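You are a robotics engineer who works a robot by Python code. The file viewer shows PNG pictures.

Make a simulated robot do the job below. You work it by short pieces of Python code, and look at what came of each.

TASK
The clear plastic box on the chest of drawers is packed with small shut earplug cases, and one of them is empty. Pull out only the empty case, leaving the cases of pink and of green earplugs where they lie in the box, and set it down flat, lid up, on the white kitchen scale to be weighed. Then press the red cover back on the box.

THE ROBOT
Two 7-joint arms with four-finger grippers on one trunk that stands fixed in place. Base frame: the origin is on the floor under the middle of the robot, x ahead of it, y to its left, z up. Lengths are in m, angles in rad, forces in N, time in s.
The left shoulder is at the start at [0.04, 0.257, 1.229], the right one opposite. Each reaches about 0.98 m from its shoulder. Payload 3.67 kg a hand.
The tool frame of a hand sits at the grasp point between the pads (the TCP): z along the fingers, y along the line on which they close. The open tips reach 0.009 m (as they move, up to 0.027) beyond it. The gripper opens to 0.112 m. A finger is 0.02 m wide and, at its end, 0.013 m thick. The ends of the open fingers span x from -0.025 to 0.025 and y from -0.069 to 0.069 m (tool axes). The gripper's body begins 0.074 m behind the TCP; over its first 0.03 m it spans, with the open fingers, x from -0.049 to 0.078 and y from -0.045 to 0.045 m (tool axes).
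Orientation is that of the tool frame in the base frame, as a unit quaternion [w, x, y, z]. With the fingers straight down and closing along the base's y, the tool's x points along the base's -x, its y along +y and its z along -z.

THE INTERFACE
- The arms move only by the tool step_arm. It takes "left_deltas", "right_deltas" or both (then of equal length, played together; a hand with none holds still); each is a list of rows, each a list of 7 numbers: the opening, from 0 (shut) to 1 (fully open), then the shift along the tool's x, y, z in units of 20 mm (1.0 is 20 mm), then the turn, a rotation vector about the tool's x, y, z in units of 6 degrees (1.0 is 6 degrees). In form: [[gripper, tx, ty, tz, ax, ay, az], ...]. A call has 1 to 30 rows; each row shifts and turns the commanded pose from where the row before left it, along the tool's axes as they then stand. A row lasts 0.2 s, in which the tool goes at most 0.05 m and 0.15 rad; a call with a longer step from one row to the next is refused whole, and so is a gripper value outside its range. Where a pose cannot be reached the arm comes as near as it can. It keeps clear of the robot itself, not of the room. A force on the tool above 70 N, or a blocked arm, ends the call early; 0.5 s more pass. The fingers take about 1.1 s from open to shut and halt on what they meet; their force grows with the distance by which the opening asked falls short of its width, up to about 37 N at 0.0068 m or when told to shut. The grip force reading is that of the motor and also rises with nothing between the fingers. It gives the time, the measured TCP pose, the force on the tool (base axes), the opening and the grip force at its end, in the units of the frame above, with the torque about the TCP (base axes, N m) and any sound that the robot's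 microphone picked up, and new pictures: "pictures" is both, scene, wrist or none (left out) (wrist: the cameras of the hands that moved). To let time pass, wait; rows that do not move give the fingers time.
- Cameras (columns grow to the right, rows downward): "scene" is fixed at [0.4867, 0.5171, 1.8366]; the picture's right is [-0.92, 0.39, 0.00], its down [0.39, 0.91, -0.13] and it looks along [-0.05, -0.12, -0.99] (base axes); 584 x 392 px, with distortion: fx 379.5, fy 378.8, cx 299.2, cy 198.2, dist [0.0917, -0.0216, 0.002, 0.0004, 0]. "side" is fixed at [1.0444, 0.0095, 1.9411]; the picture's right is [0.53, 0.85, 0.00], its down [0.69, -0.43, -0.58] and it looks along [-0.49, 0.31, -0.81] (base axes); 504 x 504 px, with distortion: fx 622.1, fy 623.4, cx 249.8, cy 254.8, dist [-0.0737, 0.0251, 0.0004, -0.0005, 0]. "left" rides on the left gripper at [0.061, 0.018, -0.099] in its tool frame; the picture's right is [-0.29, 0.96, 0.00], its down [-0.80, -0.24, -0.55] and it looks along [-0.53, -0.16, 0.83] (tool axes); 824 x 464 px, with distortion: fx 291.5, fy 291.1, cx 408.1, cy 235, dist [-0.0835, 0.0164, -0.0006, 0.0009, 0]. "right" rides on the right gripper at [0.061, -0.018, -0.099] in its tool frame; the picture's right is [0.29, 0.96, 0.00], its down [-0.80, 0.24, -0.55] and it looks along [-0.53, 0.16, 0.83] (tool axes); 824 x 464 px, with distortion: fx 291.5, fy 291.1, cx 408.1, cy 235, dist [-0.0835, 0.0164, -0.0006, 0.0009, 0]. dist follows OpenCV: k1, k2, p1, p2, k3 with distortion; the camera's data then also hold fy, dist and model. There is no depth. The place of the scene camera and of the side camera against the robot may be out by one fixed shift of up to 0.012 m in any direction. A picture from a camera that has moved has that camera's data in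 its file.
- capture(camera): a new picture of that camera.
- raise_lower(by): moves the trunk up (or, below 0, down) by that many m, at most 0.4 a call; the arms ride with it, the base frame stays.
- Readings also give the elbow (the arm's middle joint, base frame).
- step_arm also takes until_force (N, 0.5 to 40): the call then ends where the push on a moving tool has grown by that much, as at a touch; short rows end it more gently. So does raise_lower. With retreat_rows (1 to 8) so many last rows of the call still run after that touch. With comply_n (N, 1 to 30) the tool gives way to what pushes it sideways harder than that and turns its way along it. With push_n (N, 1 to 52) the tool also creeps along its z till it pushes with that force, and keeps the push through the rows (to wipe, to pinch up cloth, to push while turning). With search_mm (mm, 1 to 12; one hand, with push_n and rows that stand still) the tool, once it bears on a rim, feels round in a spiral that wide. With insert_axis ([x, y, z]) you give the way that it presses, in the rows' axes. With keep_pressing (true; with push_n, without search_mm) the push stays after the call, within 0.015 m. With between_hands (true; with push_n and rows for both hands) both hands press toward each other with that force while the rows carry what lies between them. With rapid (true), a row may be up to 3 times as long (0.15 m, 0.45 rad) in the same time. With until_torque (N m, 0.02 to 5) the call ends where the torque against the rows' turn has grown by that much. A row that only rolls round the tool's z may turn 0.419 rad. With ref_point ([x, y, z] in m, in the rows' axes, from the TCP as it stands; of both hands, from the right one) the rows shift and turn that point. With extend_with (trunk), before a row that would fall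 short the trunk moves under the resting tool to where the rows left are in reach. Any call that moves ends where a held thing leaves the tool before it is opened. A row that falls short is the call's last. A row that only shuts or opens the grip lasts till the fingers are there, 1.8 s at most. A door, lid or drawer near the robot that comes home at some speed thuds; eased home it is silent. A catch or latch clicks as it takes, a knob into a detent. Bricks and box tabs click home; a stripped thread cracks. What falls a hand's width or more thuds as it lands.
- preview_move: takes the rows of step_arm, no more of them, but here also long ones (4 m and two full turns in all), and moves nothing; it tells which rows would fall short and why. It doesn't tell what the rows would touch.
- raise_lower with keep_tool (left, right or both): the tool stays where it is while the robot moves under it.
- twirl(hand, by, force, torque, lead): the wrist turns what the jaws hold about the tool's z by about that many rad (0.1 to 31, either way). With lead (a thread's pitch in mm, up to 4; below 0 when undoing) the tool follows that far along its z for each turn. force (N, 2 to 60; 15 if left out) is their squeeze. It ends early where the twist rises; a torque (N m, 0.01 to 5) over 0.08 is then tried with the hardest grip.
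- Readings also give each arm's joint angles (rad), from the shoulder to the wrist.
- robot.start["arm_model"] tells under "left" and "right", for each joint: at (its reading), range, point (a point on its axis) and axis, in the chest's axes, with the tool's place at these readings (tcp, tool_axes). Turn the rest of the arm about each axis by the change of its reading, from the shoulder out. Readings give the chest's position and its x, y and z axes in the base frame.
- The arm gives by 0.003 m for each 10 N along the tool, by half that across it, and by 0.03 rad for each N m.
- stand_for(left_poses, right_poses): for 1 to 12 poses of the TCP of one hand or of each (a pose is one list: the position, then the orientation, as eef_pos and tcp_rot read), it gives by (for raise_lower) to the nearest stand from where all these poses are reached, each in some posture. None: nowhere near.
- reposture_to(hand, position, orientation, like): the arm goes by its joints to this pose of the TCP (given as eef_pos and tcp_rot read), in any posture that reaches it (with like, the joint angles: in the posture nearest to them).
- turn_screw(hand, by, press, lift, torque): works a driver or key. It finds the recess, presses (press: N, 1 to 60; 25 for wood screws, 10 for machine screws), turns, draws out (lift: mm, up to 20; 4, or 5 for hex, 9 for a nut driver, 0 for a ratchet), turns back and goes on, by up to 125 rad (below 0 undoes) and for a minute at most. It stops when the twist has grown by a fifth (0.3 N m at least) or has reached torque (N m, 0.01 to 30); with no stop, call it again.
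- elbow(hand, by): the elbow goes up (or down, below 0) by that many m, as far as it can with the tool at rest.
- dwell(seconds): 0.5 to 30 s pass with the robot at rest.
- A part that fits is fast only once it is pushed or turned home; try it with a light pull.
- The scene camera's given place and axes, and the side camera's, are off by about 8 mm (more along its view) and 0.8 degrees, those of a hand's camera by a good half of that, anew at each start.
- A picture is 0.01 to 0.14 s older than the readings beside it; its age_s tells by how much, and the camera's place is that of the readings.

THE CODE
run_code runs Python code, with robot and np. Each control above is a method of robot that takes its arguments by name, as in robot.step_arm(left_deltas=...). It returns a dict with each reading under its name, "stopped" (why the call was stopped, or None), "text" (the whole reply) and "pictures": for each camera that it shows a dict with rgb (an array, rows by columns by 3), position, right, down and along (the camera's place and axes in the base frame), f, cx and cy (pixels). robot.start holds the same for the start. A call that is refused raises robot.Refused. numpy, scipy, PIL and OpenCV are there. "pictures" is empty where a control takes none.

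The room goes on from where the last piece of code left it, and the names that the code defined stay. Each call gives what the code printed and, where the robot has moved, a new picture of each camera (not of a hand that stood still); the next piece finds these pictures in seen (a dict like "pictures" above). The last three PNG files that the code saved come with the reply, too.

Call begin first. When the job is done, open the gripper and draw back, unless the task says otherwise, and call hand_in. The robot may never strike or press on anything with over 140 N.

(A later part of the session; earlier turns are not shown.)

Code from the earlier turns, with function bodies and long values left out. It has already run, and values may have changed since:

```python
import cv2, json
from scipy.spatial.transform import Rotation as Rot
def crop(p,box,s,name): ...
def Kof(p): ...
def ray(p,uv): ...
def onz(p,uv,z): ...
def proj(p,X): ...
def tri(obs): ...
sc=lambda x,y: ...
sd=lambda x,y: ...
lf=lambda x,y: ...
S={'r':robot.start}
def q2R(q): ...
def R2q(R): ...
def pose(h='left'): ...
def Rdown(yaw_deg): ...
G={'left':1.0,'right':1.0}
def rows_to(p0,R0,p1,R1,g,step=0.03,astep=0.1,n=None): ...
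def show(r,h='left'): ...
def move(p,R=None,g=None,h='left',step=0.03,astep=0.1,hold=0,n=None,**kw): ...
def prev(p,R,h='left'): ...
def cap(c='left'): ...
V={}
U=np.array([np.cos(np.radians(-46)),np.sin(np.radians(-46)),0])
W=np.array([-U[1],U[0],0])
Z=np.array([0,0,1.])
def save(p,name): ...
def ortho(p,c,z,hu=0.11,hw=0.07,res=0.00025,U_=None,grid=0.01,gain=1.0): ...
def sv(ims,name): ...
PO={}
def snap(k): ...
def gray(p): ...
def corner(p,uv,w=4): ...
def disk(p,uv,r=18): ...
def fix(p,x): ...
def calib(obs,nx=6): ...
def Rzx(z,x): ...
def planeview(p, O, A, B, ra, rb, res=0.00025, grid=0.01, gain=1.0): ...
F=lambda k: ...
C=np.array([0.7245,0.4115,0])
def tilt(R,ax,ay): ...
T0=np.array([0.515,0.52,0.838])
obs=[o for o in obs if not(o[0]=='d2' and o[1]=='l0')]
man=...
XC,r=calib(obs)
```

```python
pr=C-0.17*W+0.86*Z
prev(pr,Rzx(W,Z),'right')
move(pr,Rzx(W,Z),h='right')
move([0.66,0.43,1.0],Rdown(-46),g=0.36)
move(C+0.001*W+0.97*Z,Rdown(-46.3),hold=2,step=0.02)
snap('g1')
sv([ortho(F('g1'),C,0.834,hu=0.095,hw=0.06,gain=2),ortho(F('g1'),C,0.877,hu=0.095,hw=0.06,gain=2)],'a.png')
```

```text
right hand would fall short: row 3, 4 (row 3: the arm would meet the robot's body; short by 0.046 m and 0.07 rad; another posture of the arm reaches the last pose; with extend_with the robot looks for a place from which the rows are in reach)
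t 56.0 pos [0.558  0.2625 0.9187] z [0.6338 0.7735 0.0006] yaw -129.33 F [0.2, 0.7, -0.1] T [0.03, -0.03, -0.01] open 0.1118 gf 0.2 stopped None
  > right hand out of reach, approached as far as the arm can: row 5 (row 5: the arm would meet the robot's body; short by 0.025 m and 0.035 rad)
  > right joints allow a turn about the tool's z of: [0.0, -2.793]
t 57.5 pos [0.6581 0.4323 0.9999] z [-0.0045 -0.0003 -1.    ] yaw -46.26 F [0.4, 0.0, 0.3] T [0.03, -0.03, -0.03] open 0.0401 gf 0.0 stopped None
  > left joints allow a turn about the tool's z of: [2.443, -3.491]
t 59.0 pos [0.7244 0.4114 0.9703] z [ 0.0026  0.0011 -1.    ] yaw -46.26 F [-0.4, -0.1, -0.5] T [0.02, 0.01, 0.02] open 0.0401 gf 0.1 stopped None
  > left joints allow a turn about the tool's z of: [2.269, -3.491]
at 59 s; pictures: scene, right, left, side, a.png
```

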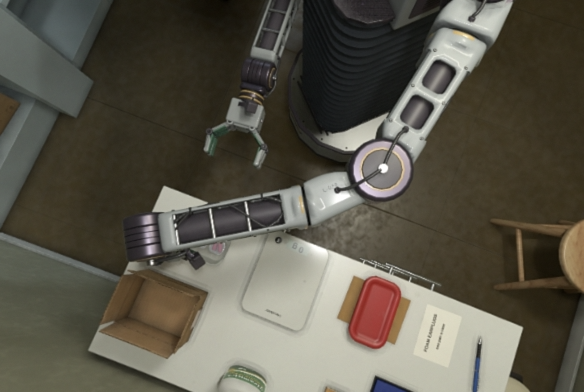

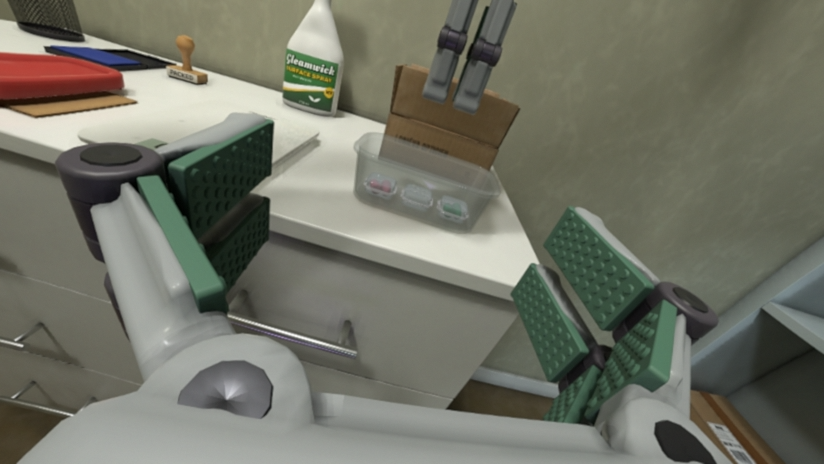

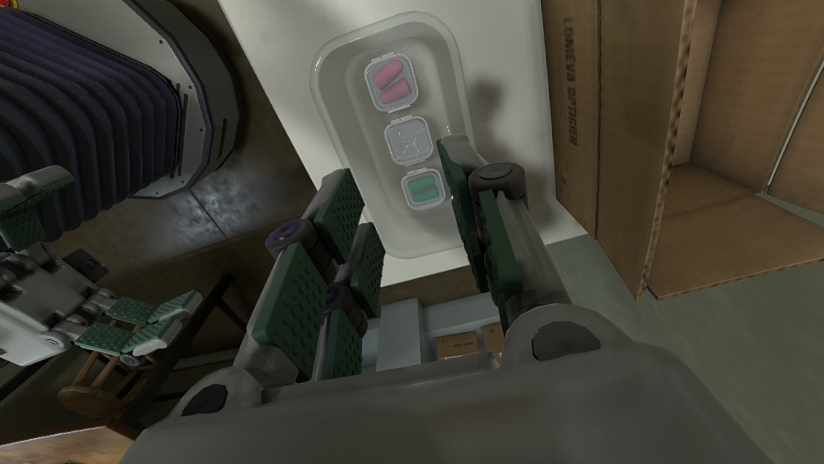

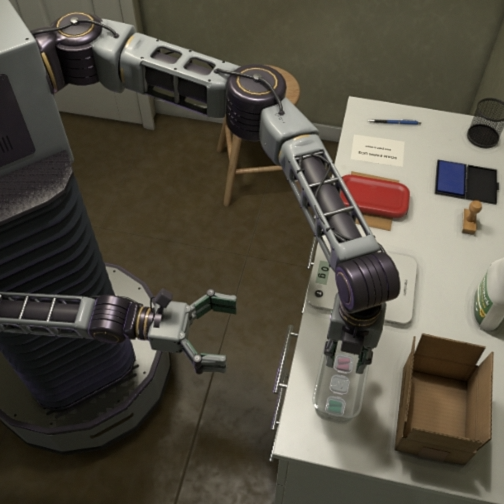

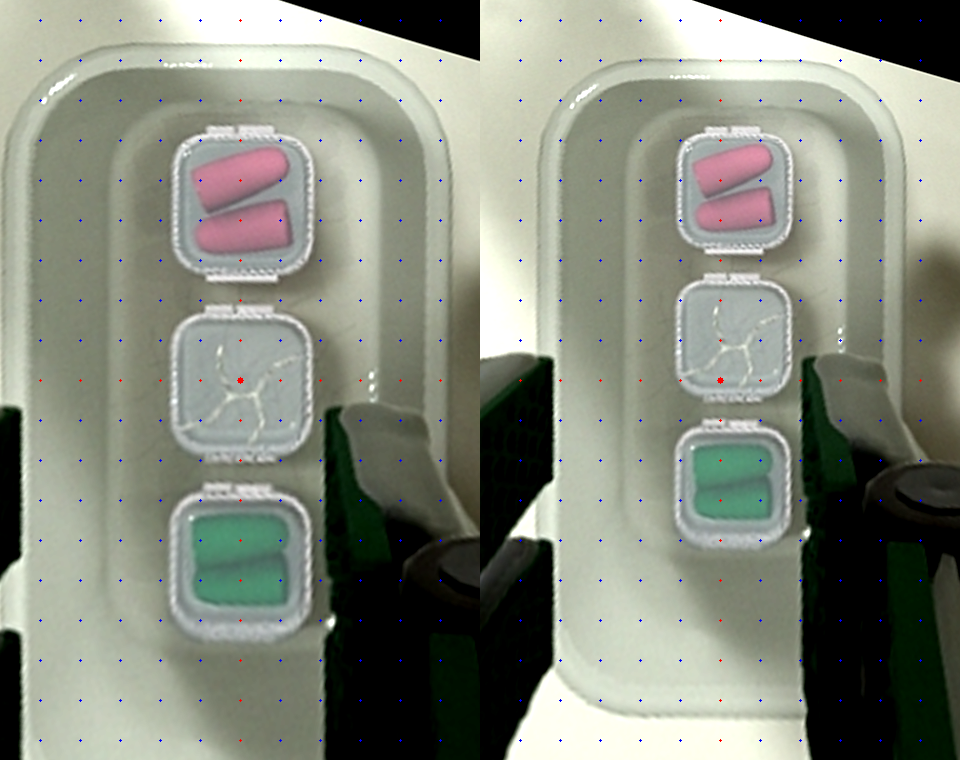

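```python
for ang in (60,70,80):
    d=np.array([np.cos(np.radians(ang)),np.sin(np.radians(ang)),0])
    for z in (0.88,0.86):
        pr=C-0.17*d+z*Z
        print(ang,z,pr,end=' ');prev(pr,Rzx(d,Z),'right')
print(S['r']['text'])
```

```text
60 0.88 [0.6395 0.2643 0.88  ] every row is in reach
60 0.86 [0.6395 0.2643 0.86  ] every row is in reach
70 0.88 [0.6664 0.2518 0.88  ] every row is in reach
70 0.86 [0.6664 0.2518 0.86  ] every row is in reach
80 0.88 [0.695  0.2441 0.88  ] right hand would fall short: row 4 (row 4: the arm is stretched; short by 0.006 m and 0.017 rad; the last pose is in reach with the trunk moved by -0.05 m; with extend_with the robot looks for a place from which the rows are in reach)
80 0.86 [0.695  0.2441 0.86  ] right hand would fall short: row 4 (row 4: the arm is stretched; short by 0.012 m and 0.035 rad; the last pose is in reach with the trunk moved by -0.05 m; with extend_with the robot looks for a place from which the rows are in reach)
clock: 59.0
left_eef_pos: [0.7244, 0.4114, 0.9703]
left_tcp_rot: [0.001, 0.393, 0.92, 0.001]
left_wrist_force: [-0.4, -0.1, -0.5]
left_mean force: [0.25, -0.13, -0.42]
left_torque: [0.02, 0.01, 0.02]
left_opening: 0.0401
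left_grip_force: 0.1
left_joint angles: [1.492, 0.73, -1.508, 0.955, 1.513, -1.541, -0.581]
left_elbow: [0.3232, 0.47, 1.2067]
right_eef_pos: [0.5582, 0.2628, 0.9192]
right_tcp_rot: [-0.302, 0.64, 0.302, 0.639]
right_wrist_force: [-0.1, 0.7, 0.5]
right_mean force: [-0.28, 0.23, 0.13]
right_torque: [0.04, -0.02, -0.02]
right_opening: 0.1118
right_grip_force: 0.1
right_joint angles: [0.264, -0.058, -0.853, 1.499, -2.878, 0.141, -0.103]
right_elbow: [0.1531, -0.212, 0.8941]
left joints allow a turn about the tool's z of: [2.269, -3.491]
trunk travel left (down, up): [-0.35, 0.164]
chest position: [0.0057, 0.0034, 1.228]
chest axes: [[1.0, 0.0, -0.0044], [0.0, 1.0, -0.0023], [0.0044, 0.0023, 1.0]]
at 59 s; pictures: scene, side
```

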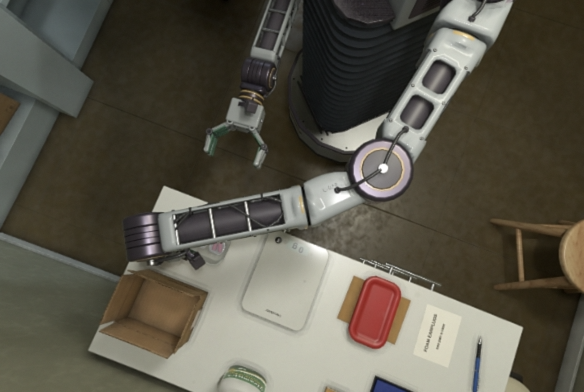

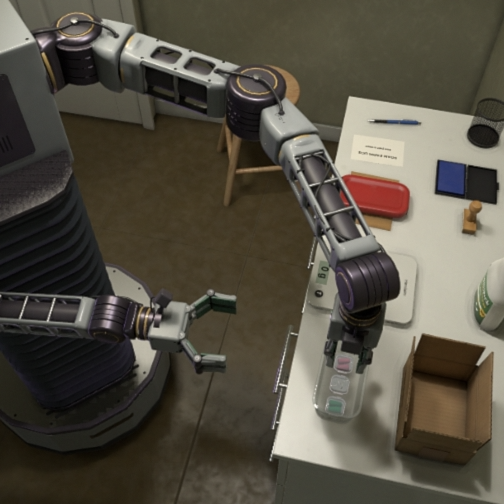

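```python
d=np.array([np.cos(np.radians(65)),np.sin(np.radians(65)),0])
move(C-0.165*d+0.87*Z,Rzx(d,Z),h='right',step=0.02)
Cc=C+0.001*U+0.0003*W
prev(Cc+0.853*Z,Rdown(-46.4))
move(Cc+0.912*Z,Rdown(-46.4),step=0.01,hold=2)
snap('g2')
sv([ortho(F('g2'),C,0.834,hu=0.095,hw=0.06,gain=2),ortho(F('g2'),C,0.877,hu=0.095,hw=0.06,gain=2)],'a.png')
p,R=pose(); print('uv',(p-C)@U,(p-C)@W)
```

```text
t 60.6 pos [0.657  0.2623 0.8717] z [0.4216 0.9068 0.002 ] yaw -114.93 F [-0.3, -0.5, -0.1] T [0.0, 0.02, -0.01] open 0.1118 gf 0.1 stopped None
  > right joints allow a turn about the tool's z of: [2.793, -3.491]
every row is in reach
t 62.9 pos [0.7259 0.4121 0.9133] z [-0.0018  0.0008 -1.    ] yaw -46.16 F [-1.1, 0.6, 0.0] T [-0.01, 0.0, 0.02] open 0.0401 gf 0.0 stopped None
  > left joints allow a turn about the tool's z of: [2.269, -3.491]
uv 0.0005409178384393433 0.00142387074274951
at 63 s; pictures: scene, right, left, side, a.png
```

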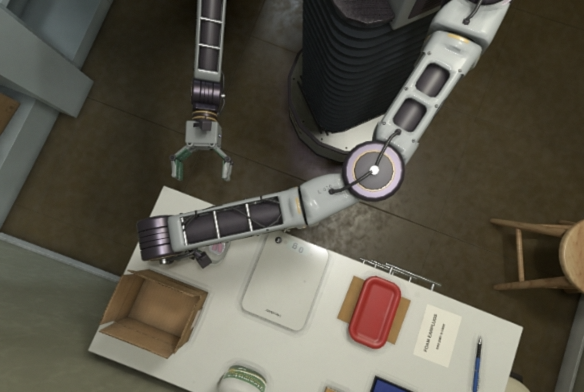

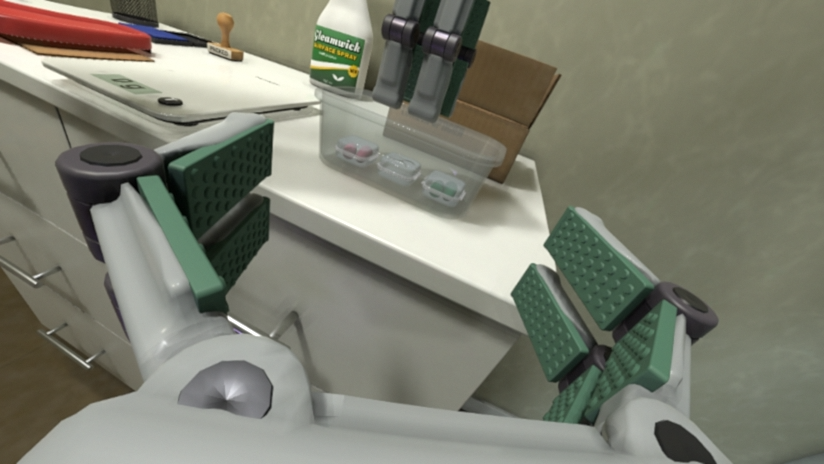

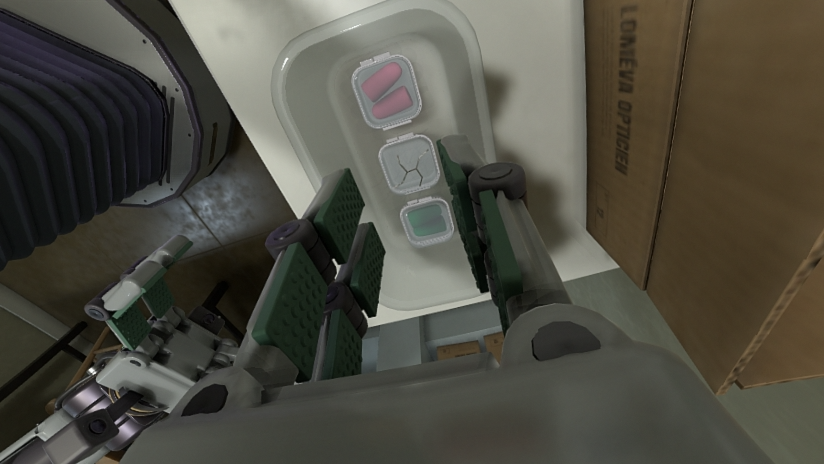

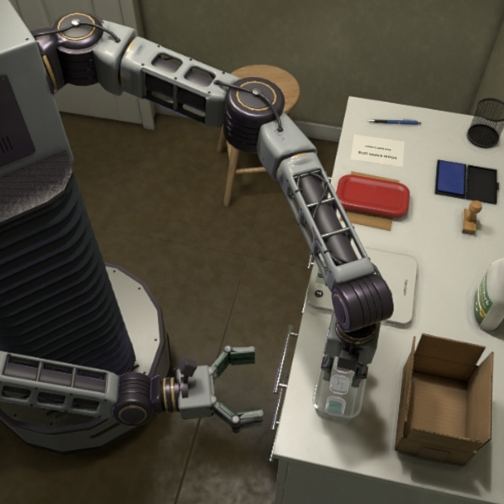

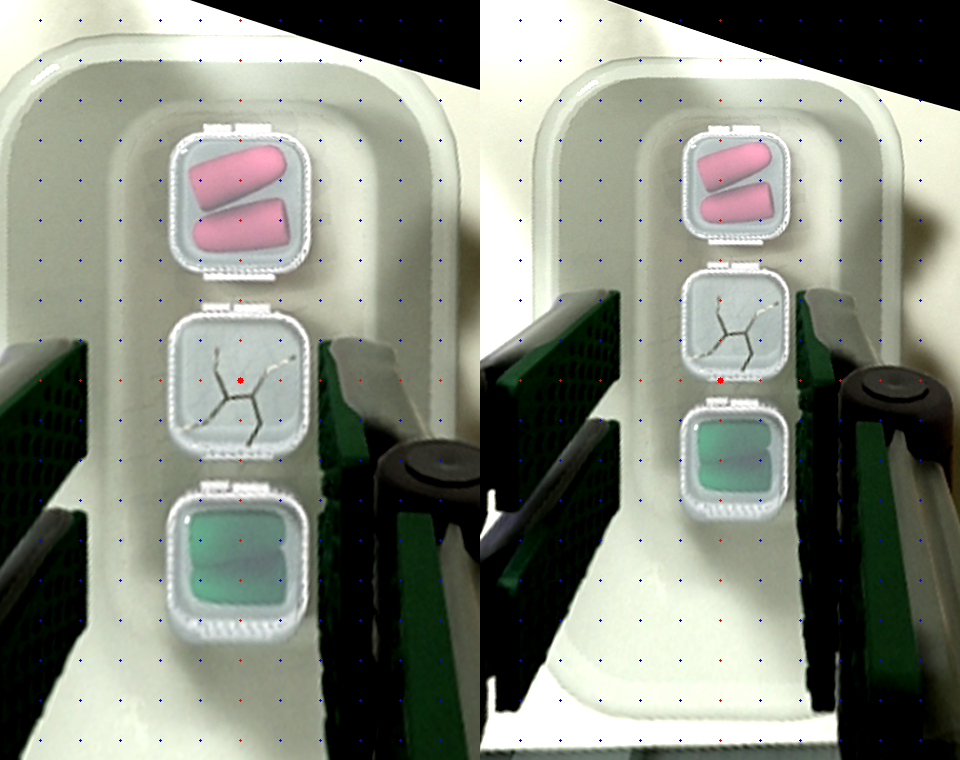

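```python
def toolview(k,zs,hw=0.05,hu=0.06,res=0.0002,gain=1.5):
    p,R=PO[k]; return [planeview(F(k),p+z*R[:,2],R[:,1],-R[:,0],(-hw,hw),(-hu,hu),res=res,gain=gain) for z in zs]
p,R=PO['g2']
print(R.T@(F('g2')['position']-p), R.T@(V['g2']['position']-p))
sv(toolview('g2',[0.0267,p[2]-0.877,p[2]-0.831]),'a.png')
crop(V['g2'],(300,110,540,330),5,'b.png')
crop(seen['right'],(300,60,520,230),6,'c.png')
```

```text
[ 0.0631  0.0152 -0.1011] [ 0.0623  0.016  -0.0995]
at 63 s; pictures: a.png, b.png, c.png
```

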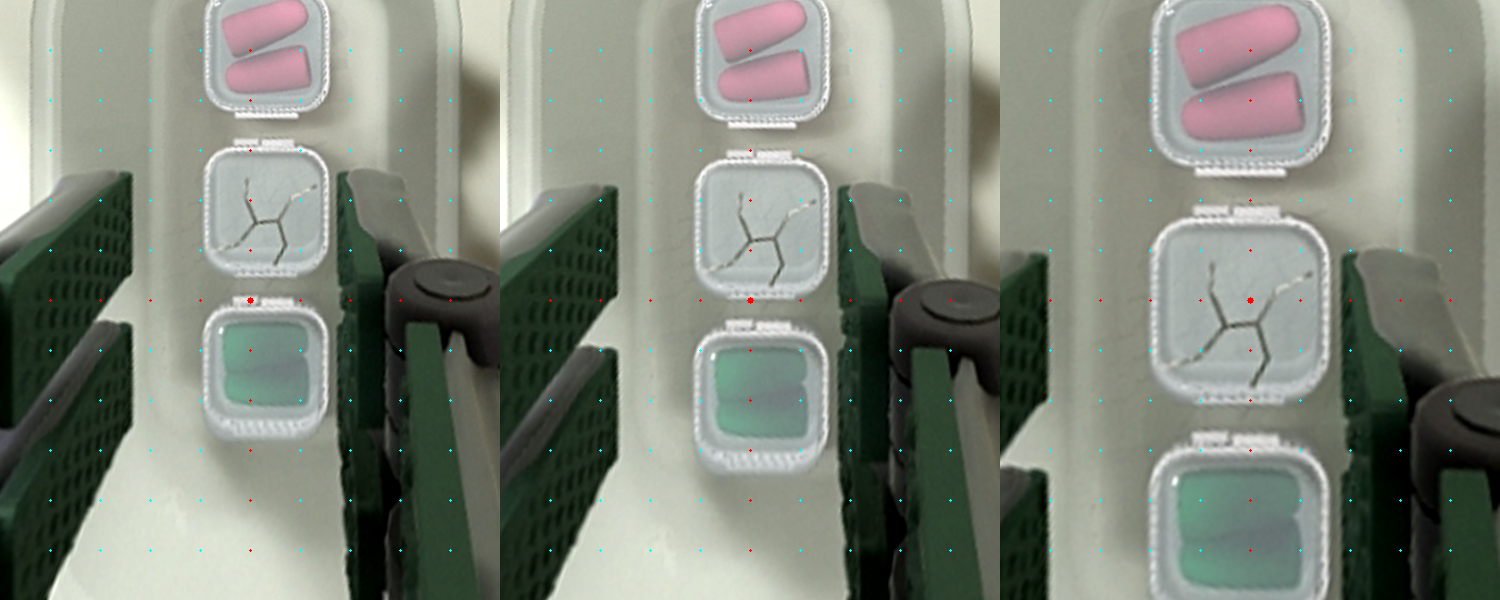

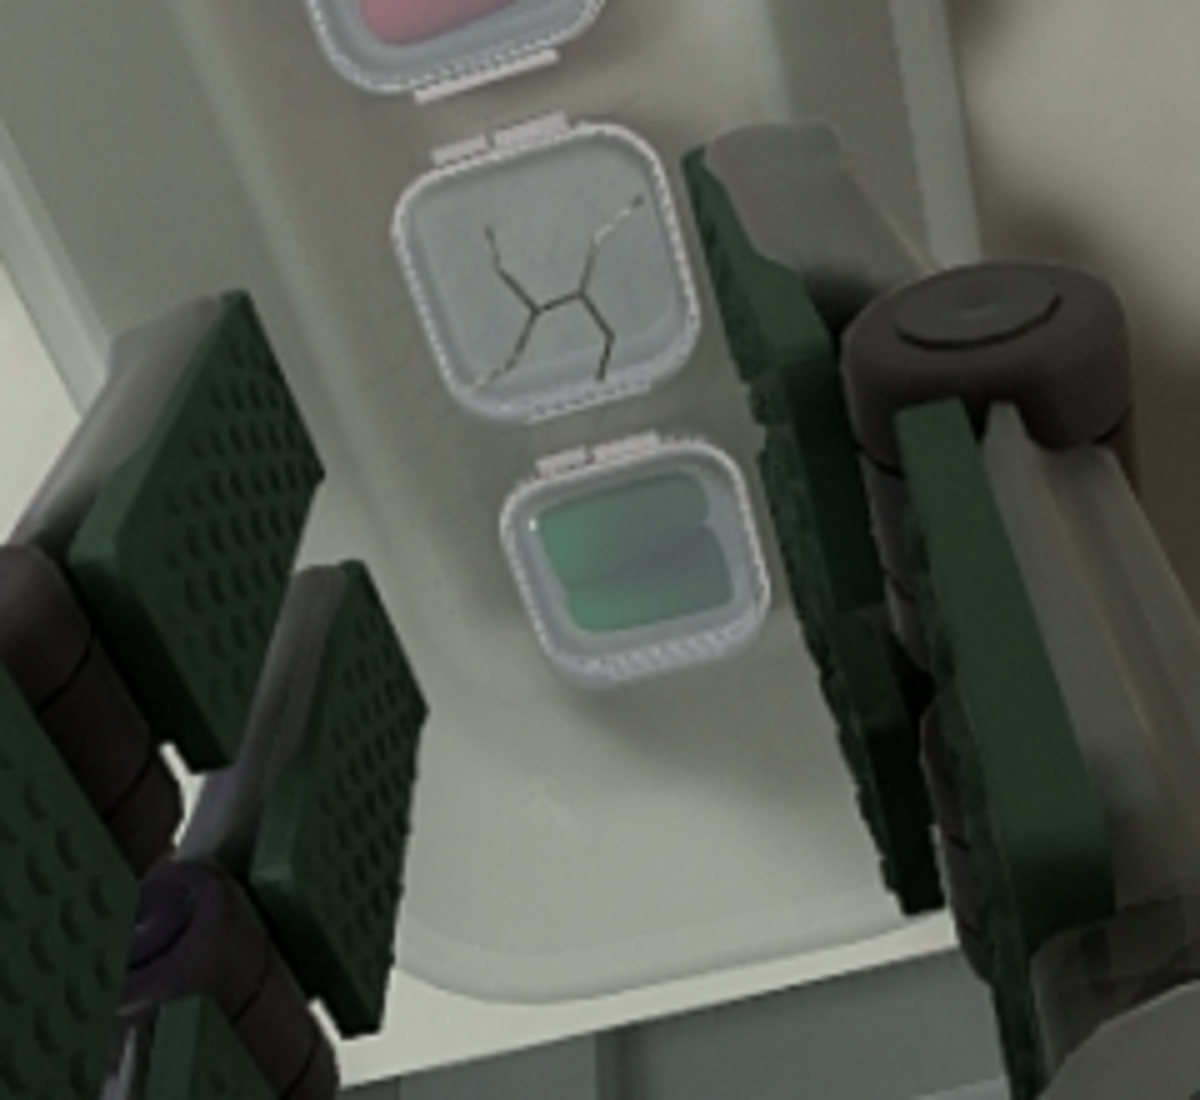

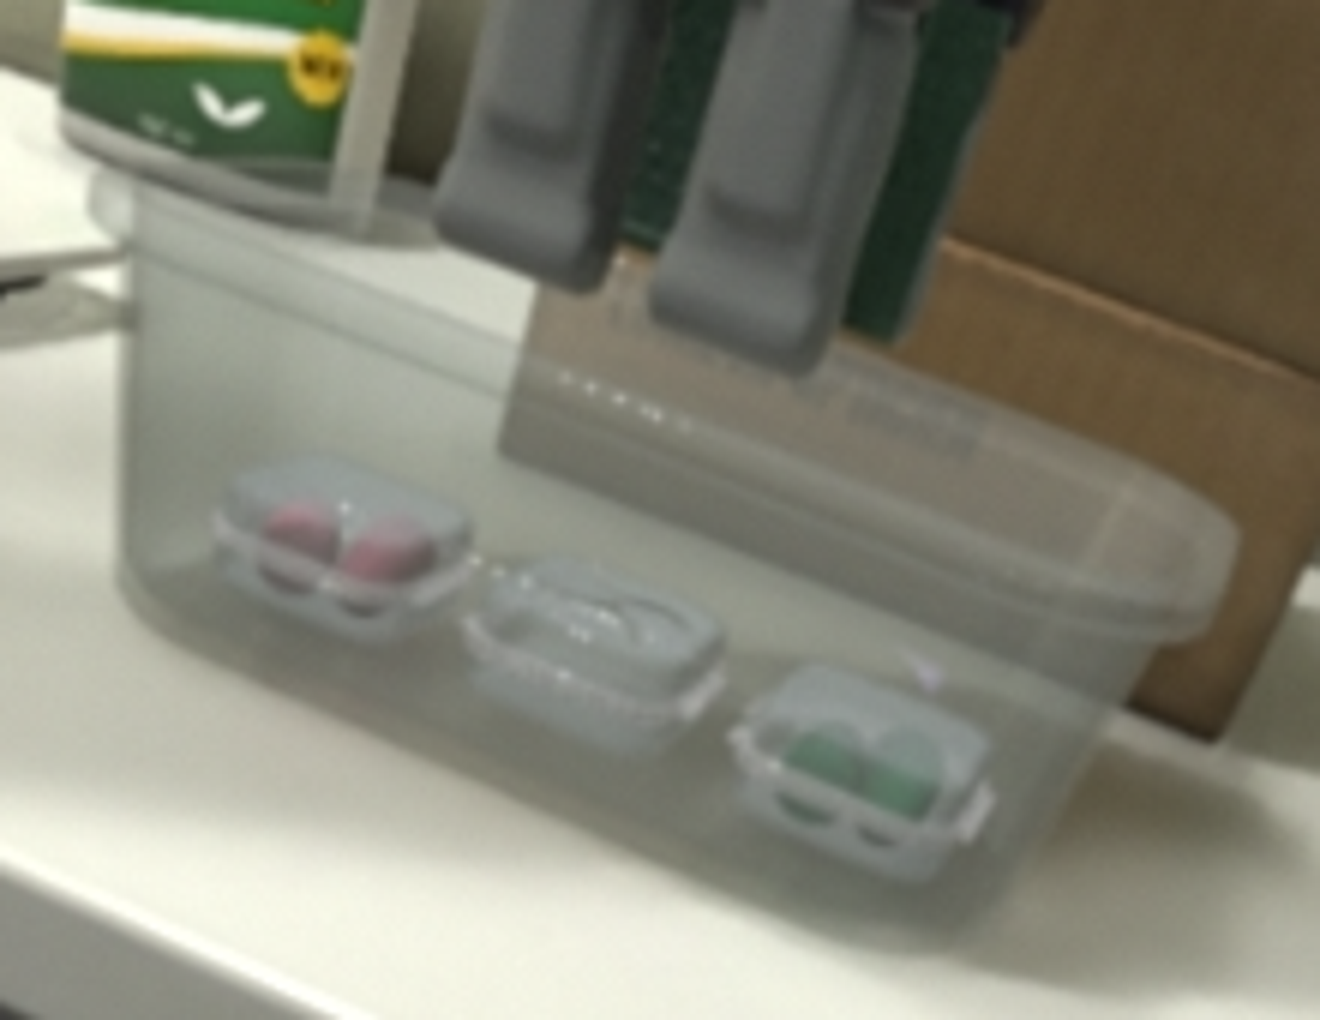

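```python
r=robot.capture(camera='left'); print(r['text']); print({a:b for a,b in r['pictures']['left'].items() if a!='rgb'})
print(V['g2']['position'],seen['left']['position'])
for i in range(3):
    r=robot.dwell(seconds=0.5); S['r']=r; p,R=pose(); c=cap(); print(p,r['left_tcp_rot'],c['position'],R.T@(c['position']-p),r['chest position'])
for k in PO:
    if k not in('f1','f2'):
        p,R=PO[k]; print(k,R.T@(V[k]['position']-p),R.T@V[k]['along'])
```

```text
taken
{'position': array([0.6945, 0.468 , 1.0129]), 'right': array([ 0.8908,  0.4543, -0.0016]), 'down': array([ 0.3792, -0.7416,  0.5534]), 'along': array([ 0.2502, -0.4936, -0.8329]), 'f': 291.5, 'cx': 408.1, 'cy': 235.0, 'fy': 291.1, 'dist': array([-0.0835,  0.0164, -0.0006,  0.0009,  0.    ]), 'model': 'radial', 'age_s': 0.033}
[0.6945 0.468  1.0129] [0.6945 0.468  1.0129]
[0.7259 0.4122 0.9134] [-0.001, 0.392, 0.92, 0.0] [0.6945 0.4681 1.0129] [ 0.0623  0.016  -0.0994] [0.0068, 0.0019, 1.2281]
[0.7259 0.4122 0.9133] [-0.001, 0.392, 0.92, 0.0] [0.6945 0.4681 1.0128] [ 0.0623  0.016  -0.0994] [0.0068, 0.0019, 1.2281]
[0.7259 0.4122 0.9133] [-0.001, 0.392, 0.92, 0.0] [0.6945 0.468  1.0128] [ 0.0622  0.0159 -0.0994] [0.0068, 0.0019, 1.2281]
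s1 [ 0.0617  0.0178 -0.1009] [-0.5304 -0.1595  0.8325]
s2 [ 0.06    0.0183 -0.0987] [-0.5306 -0.1604  0.8324]
s3 [ 0.0611  0.0199 -0.0993] [-0.5319 -0.1596  0.8316]
s4 [ 0.0581  0.0191 -0.0996] [-0.5321 -0.1615  0.8312]
s5 [ 0.0632  0.0188 -0.1001] [-0.529  -0.161   0.8333]
l1 [ 0.0627  0.0197 -0.1   ] [-0.5305 -0.16    0.8324]
l2 [ 0.0618  0.0174 -0.0999] [-0.5308 -0.1587  0.8325]
s6 [ 0.0603  0.0166 -0.0996] [-0.5315 -0.1597  0.8319]
f1l [ 0.0593  0.0174 -0.0987] [-0.5312 -0.1592  0.8321]
f2l [ 0.0608  0.019  -0.0981] [-0.5317 -0.1619  0.8314]
s7 [ 0.0622  0.0165 -0.1003] [-0.5333 -0.1582  0.8311]
t1 [ 0.0619  0.0169 -0.0997] [-0.5296 -0.1591  0.8331]
t4 [ 0.0623  0.0179 -0.1022] [-0.5304 -0.1616  0.8322]
t2 [ 0.0625  0.0191 -0.1021] [-0.5309 -0.1586  0.8325]
g1 [ 0.0617  0.0179 -0.0992] [-0.5299 -0.16    0.8327]
g2 [ 0.0623  0.016  -0.0995] [-0.5308 -0.1608  0.8321]
at 64 s; pictures: scene, side
```

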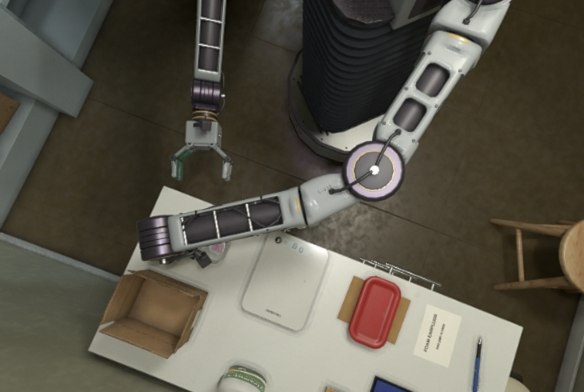

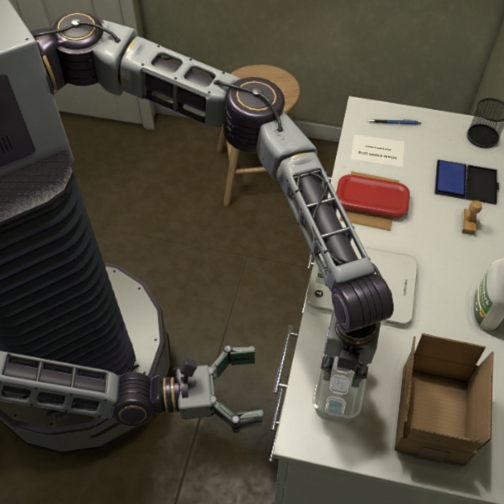

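```python
ks=[k for k in PO if k not in('f1','f2')]
cpos=np.mean([PO[k][1].T@(F(k)['position']-PO[k][0]) for k in ks],0)
cR=np.mean([PO[k][1].T@np.array([F(k)['right'],F(k)['down'],F(k)['along']]).T for k in ks],0); u_,_,vt=np.linalg.svd(cR); cR=u_@vt
print(cpos,cR)
def TC(k):
    q=dict(V[k]); q['position']=cpos+np.array([0,0.0006,0]); q['right'],q['down'],q['along']=cR.T; return q
ex,ey,ez=np.eye(3)
def toolview(k,zs,hw=0.05,hu=0.06,res=0.0002,gain=1.5):
    return [planeview(TC(k),z*ez,ey,-ex,(-hw,hw),(-hu,hu),res=res,gain=gain) for z in zs]
def rel(t=(0,0,0),a=(0,0,0),g=None,n=1,hold=0,h='left',**kw):
    if g is not None: G[h]=g
    row=[G[h]]+[float(x)/0.02/n for x in t]+[float(x)/6/n for x in a]
    r=robot.step_arm(**{h+'_deltas':[row]*n+[[G[h],0,0,0,0,0,0]]*hold},**kw); S['r']=r; show(r,h); return r
rel((-0.001,0.001,0),a=(0,0,0.3),hold=1)
rel((0,0,0.043),n=10,until_force=2.0)
snap('g3'); p,R=pose()
sv(toolview('g3',[0.0267,p[2]-0.877,p[2]-0.831]),'a.png')
V['g3r']=cap('right');crop(V['g3r'],(300,60,520,230),6,'c.png')
```

```text
[ 0.0623  0.0172 -0.1015] [[-0.2901 -0.7965 -0.5304]
 [ 0.957  -0.246  -0.154 ]
 [-0.0078 -0.5523  0.8336]]
t 64.9 pos [0.7273 0.4109 0.9141] z [-0.0008 -0.0018 -1.    ] yaw -46.92 F [0.1, -0.2, 0.2] T [-0.03, 0.03, 0.0] open 0.0401 gf 0.0 stopped None
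  > left joints allow a turn about the tool's z of: [2.269, -3.491]
t 67.4 pos [0.7272 0.4118 0.8703] z [-0.0008 -0.0018 -1.    ] yaw -46.77 F [0.0, -0.1, 0.0] T [-0.01, 0.01, -0.01] open 0.0401 gf 0.1 stopped None
  > left joints allow a turn about the tool's z of: [2.269, -3.665]
at 67 s; pictures: scene, left, side, a.png, c.png
```

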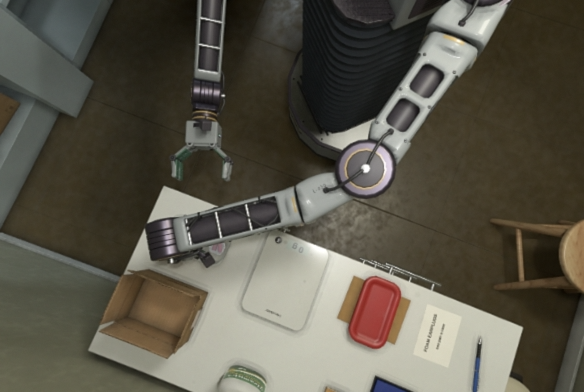

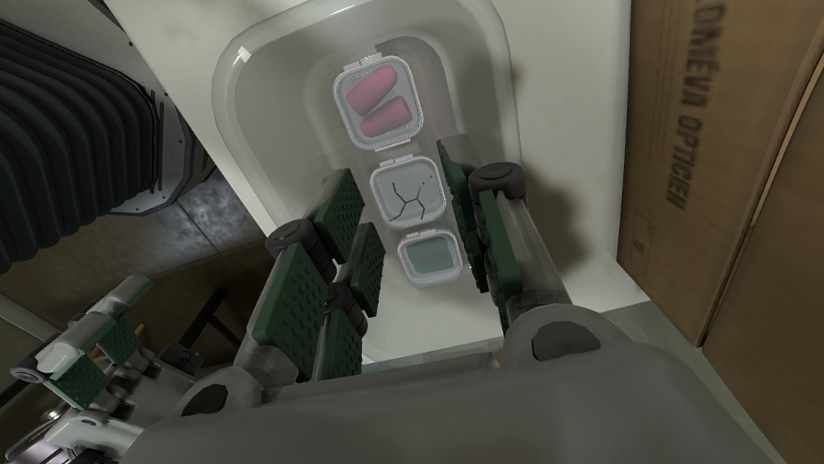

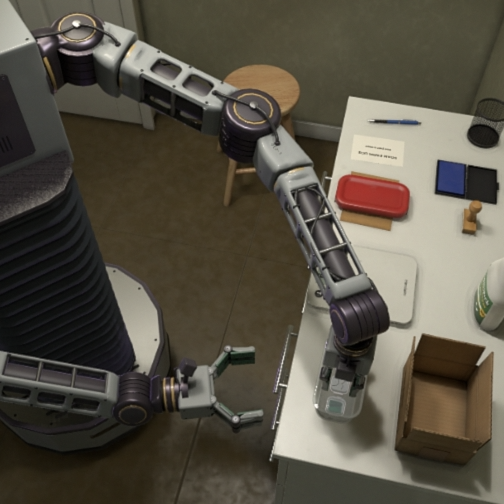

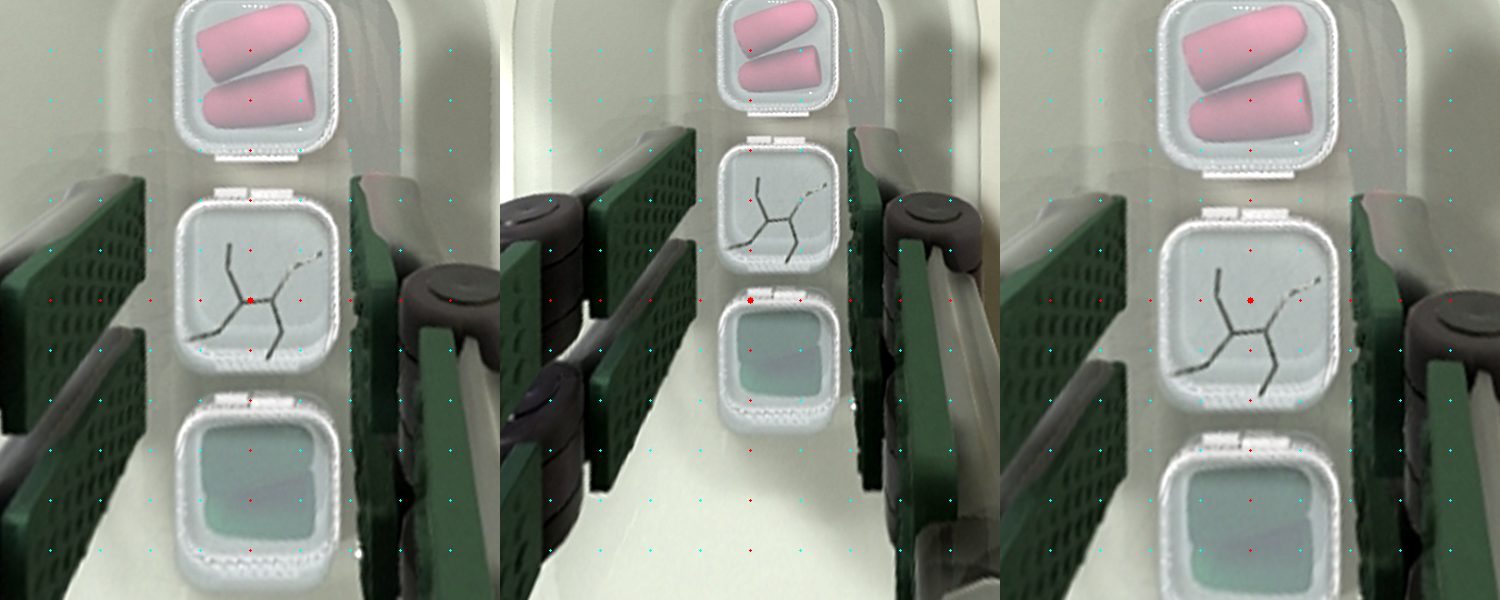

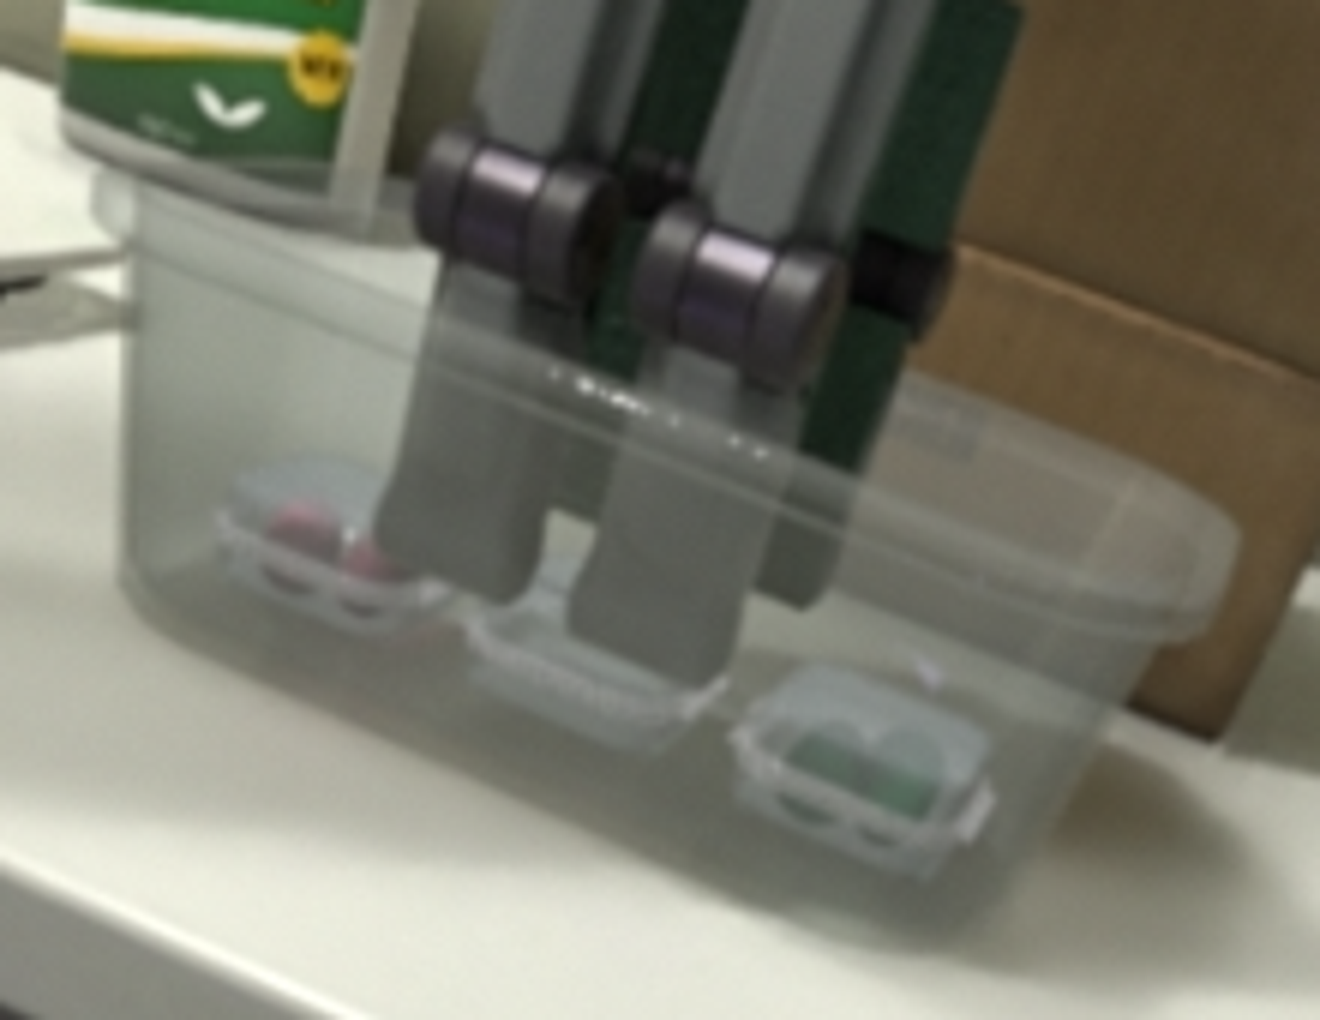

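```python
rel((-0.001,0,0.008),n=4,until_force=1.5)
r=rel((0,0,0.006),n=6,until_force=1.5)
snap('g4'); p,R=pose()
sv(toolview('g4',[0.0267,p[2]-0.877],hw=0.06),'a.png')
V['g4r']=cap('right');crop(V['g4r'],(300,60,520,230),6,'c.png')
```

```text
t 68.4 pos [0.7278 0.4115 0.8701] z [-0.0008 -0.0018 -1.    ] yaw -46.77 F [-0.2, 0.1, -0.5] T [-0.04, -0.01, 0.01] open 0.0396 gf 0.1 stopped stopped in row 2 (left hand): the force on the tool changed by as much as was asked; the commanded pose now lies on the row's line, as far along as the tool got
  > left joints allow a turn about the tool's z of: [2.269, -3.665]
  > stopped in row 2 (left hand): the force on the tool changed by as much as was asked; the commanded pose now lies on the row's line, as far along as the tool got
t 69.5 pos [0.7286 0.4126 0.8687] z [-0.0008 -0.0018 -1.    ] yaw -46.92 F [0.6, -0.5, 0.1] T [-0.05, 0.0, -0.02] open 0.0396 gf 0.1 stopped stopped in row 3 (left hand): the force on the tool changed by as much as was asked; the commanded pose now lies on the row's line, as far along as the tool got
  > left joints allow a turn about the tool's z of: [2.269, -3.665]
  > stopped in row 3 (left hand): the force on the tool changed by as much as was asked; the commanded pose now lies on the row's line, as far along as the tool got
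at 69 s; pictures: scene, side, a.png, c.png
```

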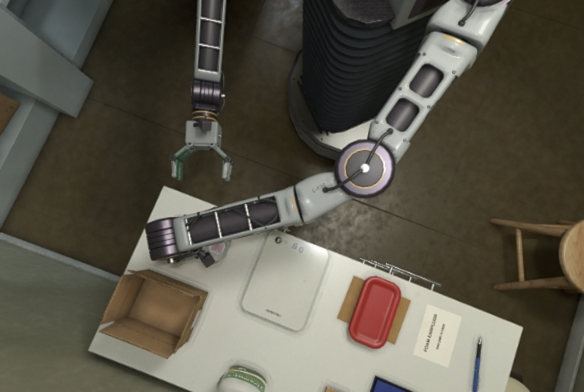

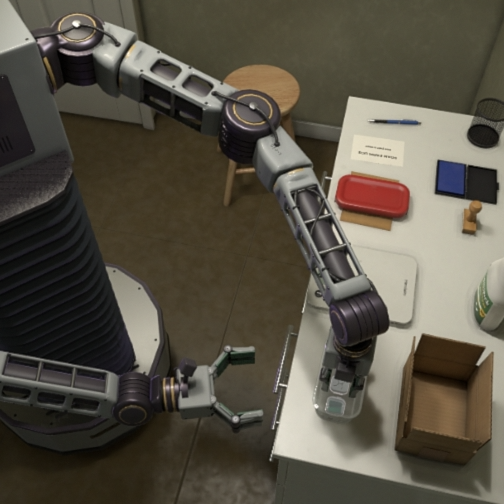

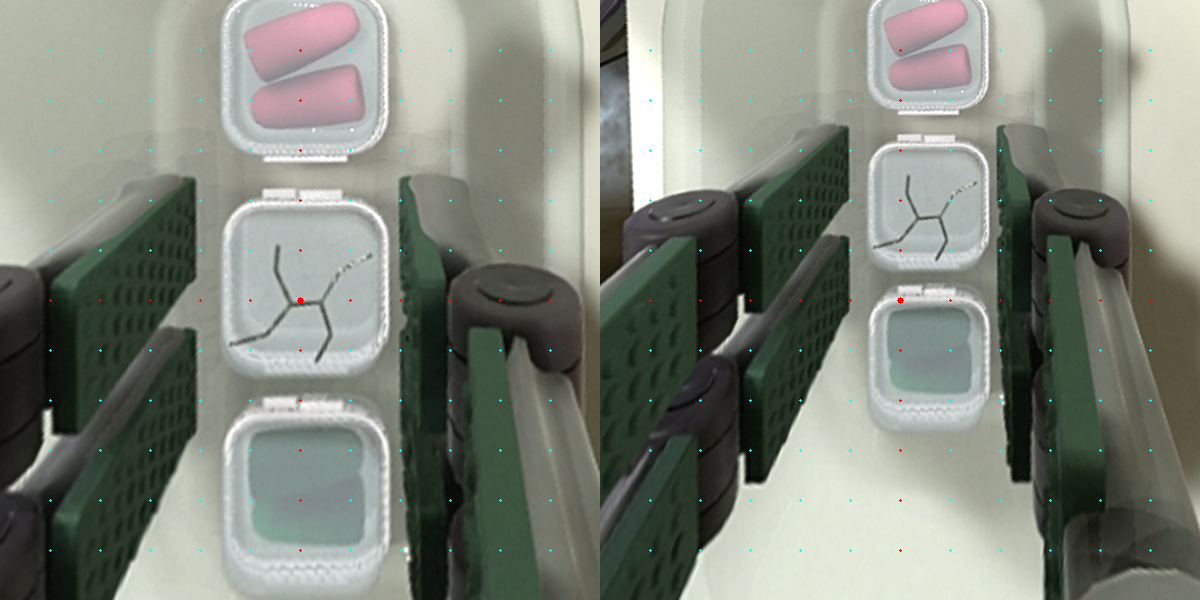

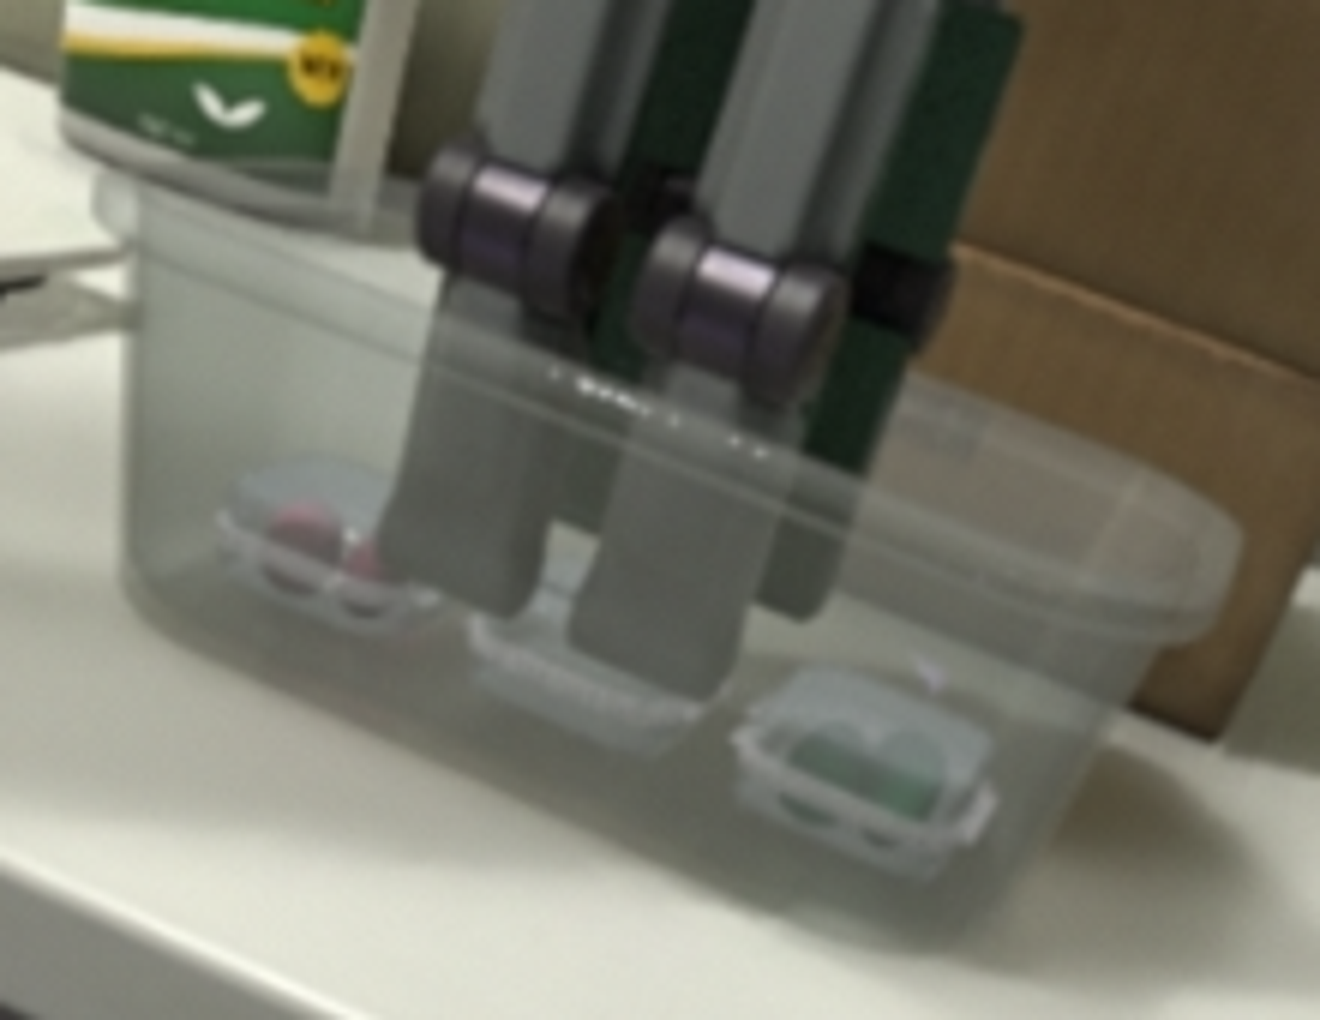

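```python
def shift(a,b,box):
    x0,y0,x1,y1=box
    A=cv2.GaussianBlur(gray(a).astype(np.float32),(0,0),0.7)[y0:y1,x0:x1];B=cv2.GaussianBlur(gray(b).astype(np.float32),(0,0),0.7)[y0:y1,x0:x1]
    M=np.eye(2,3,dtype=np.float32); cc,M=cv2.findTransformECC(A,B,M,cv2.MOTION_TRANSLATION,(3,100,1e-6),None,1); return M[:,2],round(cc,3)
print('green',shift(V['g3r'],V['g4r'],(425,172,470,210)))
print('rim R',shift(V['g3r'],V['g4r'],(470,125,512,170)))
print('pink',shift(V['g3r'],V['g4r'],(316,125,360,170)))
print('bottle',shift(V['g3r'],V['g4r'],(305,20,365,80)))
print('scale',shift(V['g3r'],V['g4r'],(100,70,200,115)))
print('finger',shift(V['g3r'],V['g4r'],(365,70,445,110)))
for i in range(3):
    r=robot.dwell(seconds=1.0); print(r['left_wrist_force'],r.get('left_mean force'),r['left_opening'],r['left_grip_force'])
```

```text
green (array([0.3473, 0.266 ], dtype=float32), 0.917)
rim R (array([0.6128, 0.2222], dtype=float32), 0.956)
pink (array([0.2067, 0.1573], dtype=float32), 0.972)
bottle (array([-0.0312,  0.016 ], dtype=float32), 1.0)
scale (array([-0.008 , -0.0221], dtype=float32), 1.0)
finger (array([0.2501, 2.6002], dtype=float32), 0.987)
[-0.3, 1.1, 0.8] [0.04, -0.45, 0.34] 0.0396 0.0
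[-0.3, -0.4, 0.5] [-0.13, -0.43, 0.54] 0.0396 0.2
[0.5, -0.3, 1.0] [0.16, -0.34, 0.74] 0.0396 0.0
at 72 s; pictures: scene, right, side
```

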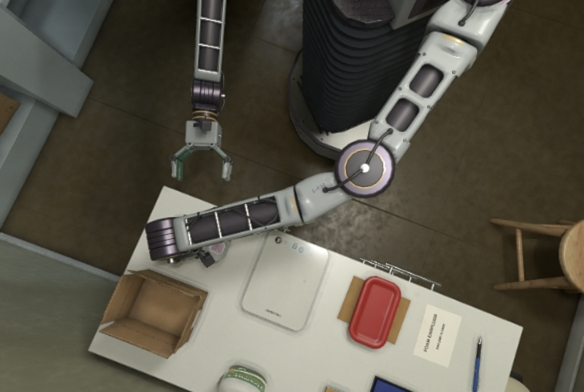

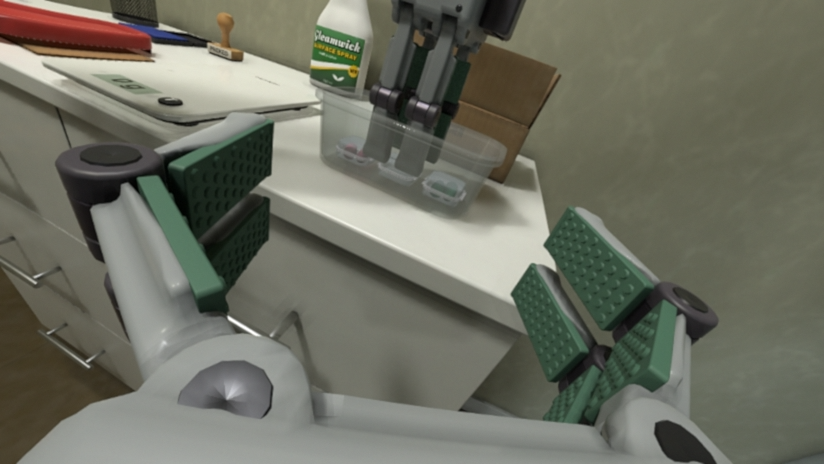

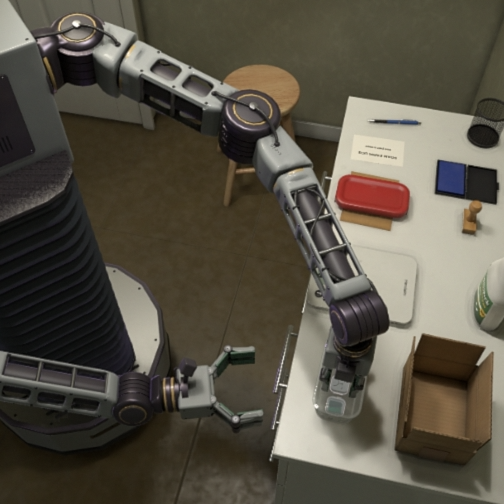

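```python
ims=[]
for k in ('b2','s6','g1','g2','g3'):
    ims.append(np.vstack([ortho(F(k),Cc,z,hu=0.026,hw=0.024,res=0.00015,gain=2,grid=0.005) for z in (0.840,0.831)]))
sv(ims,'a.png')
# side view through the right camera, vertical plane at the case's near face
q=dict(V['g4r'])
sv([planeview(V[k],Cc-0.0177*W+0.82*Z,U,-Z,(-0.09,0.09),(-0.085,0.01),res=0.0002,gain=1.8) for k in ('g3r',)],'b.png')
```

```text
at 72 s; pictures: a.png, b.png
```

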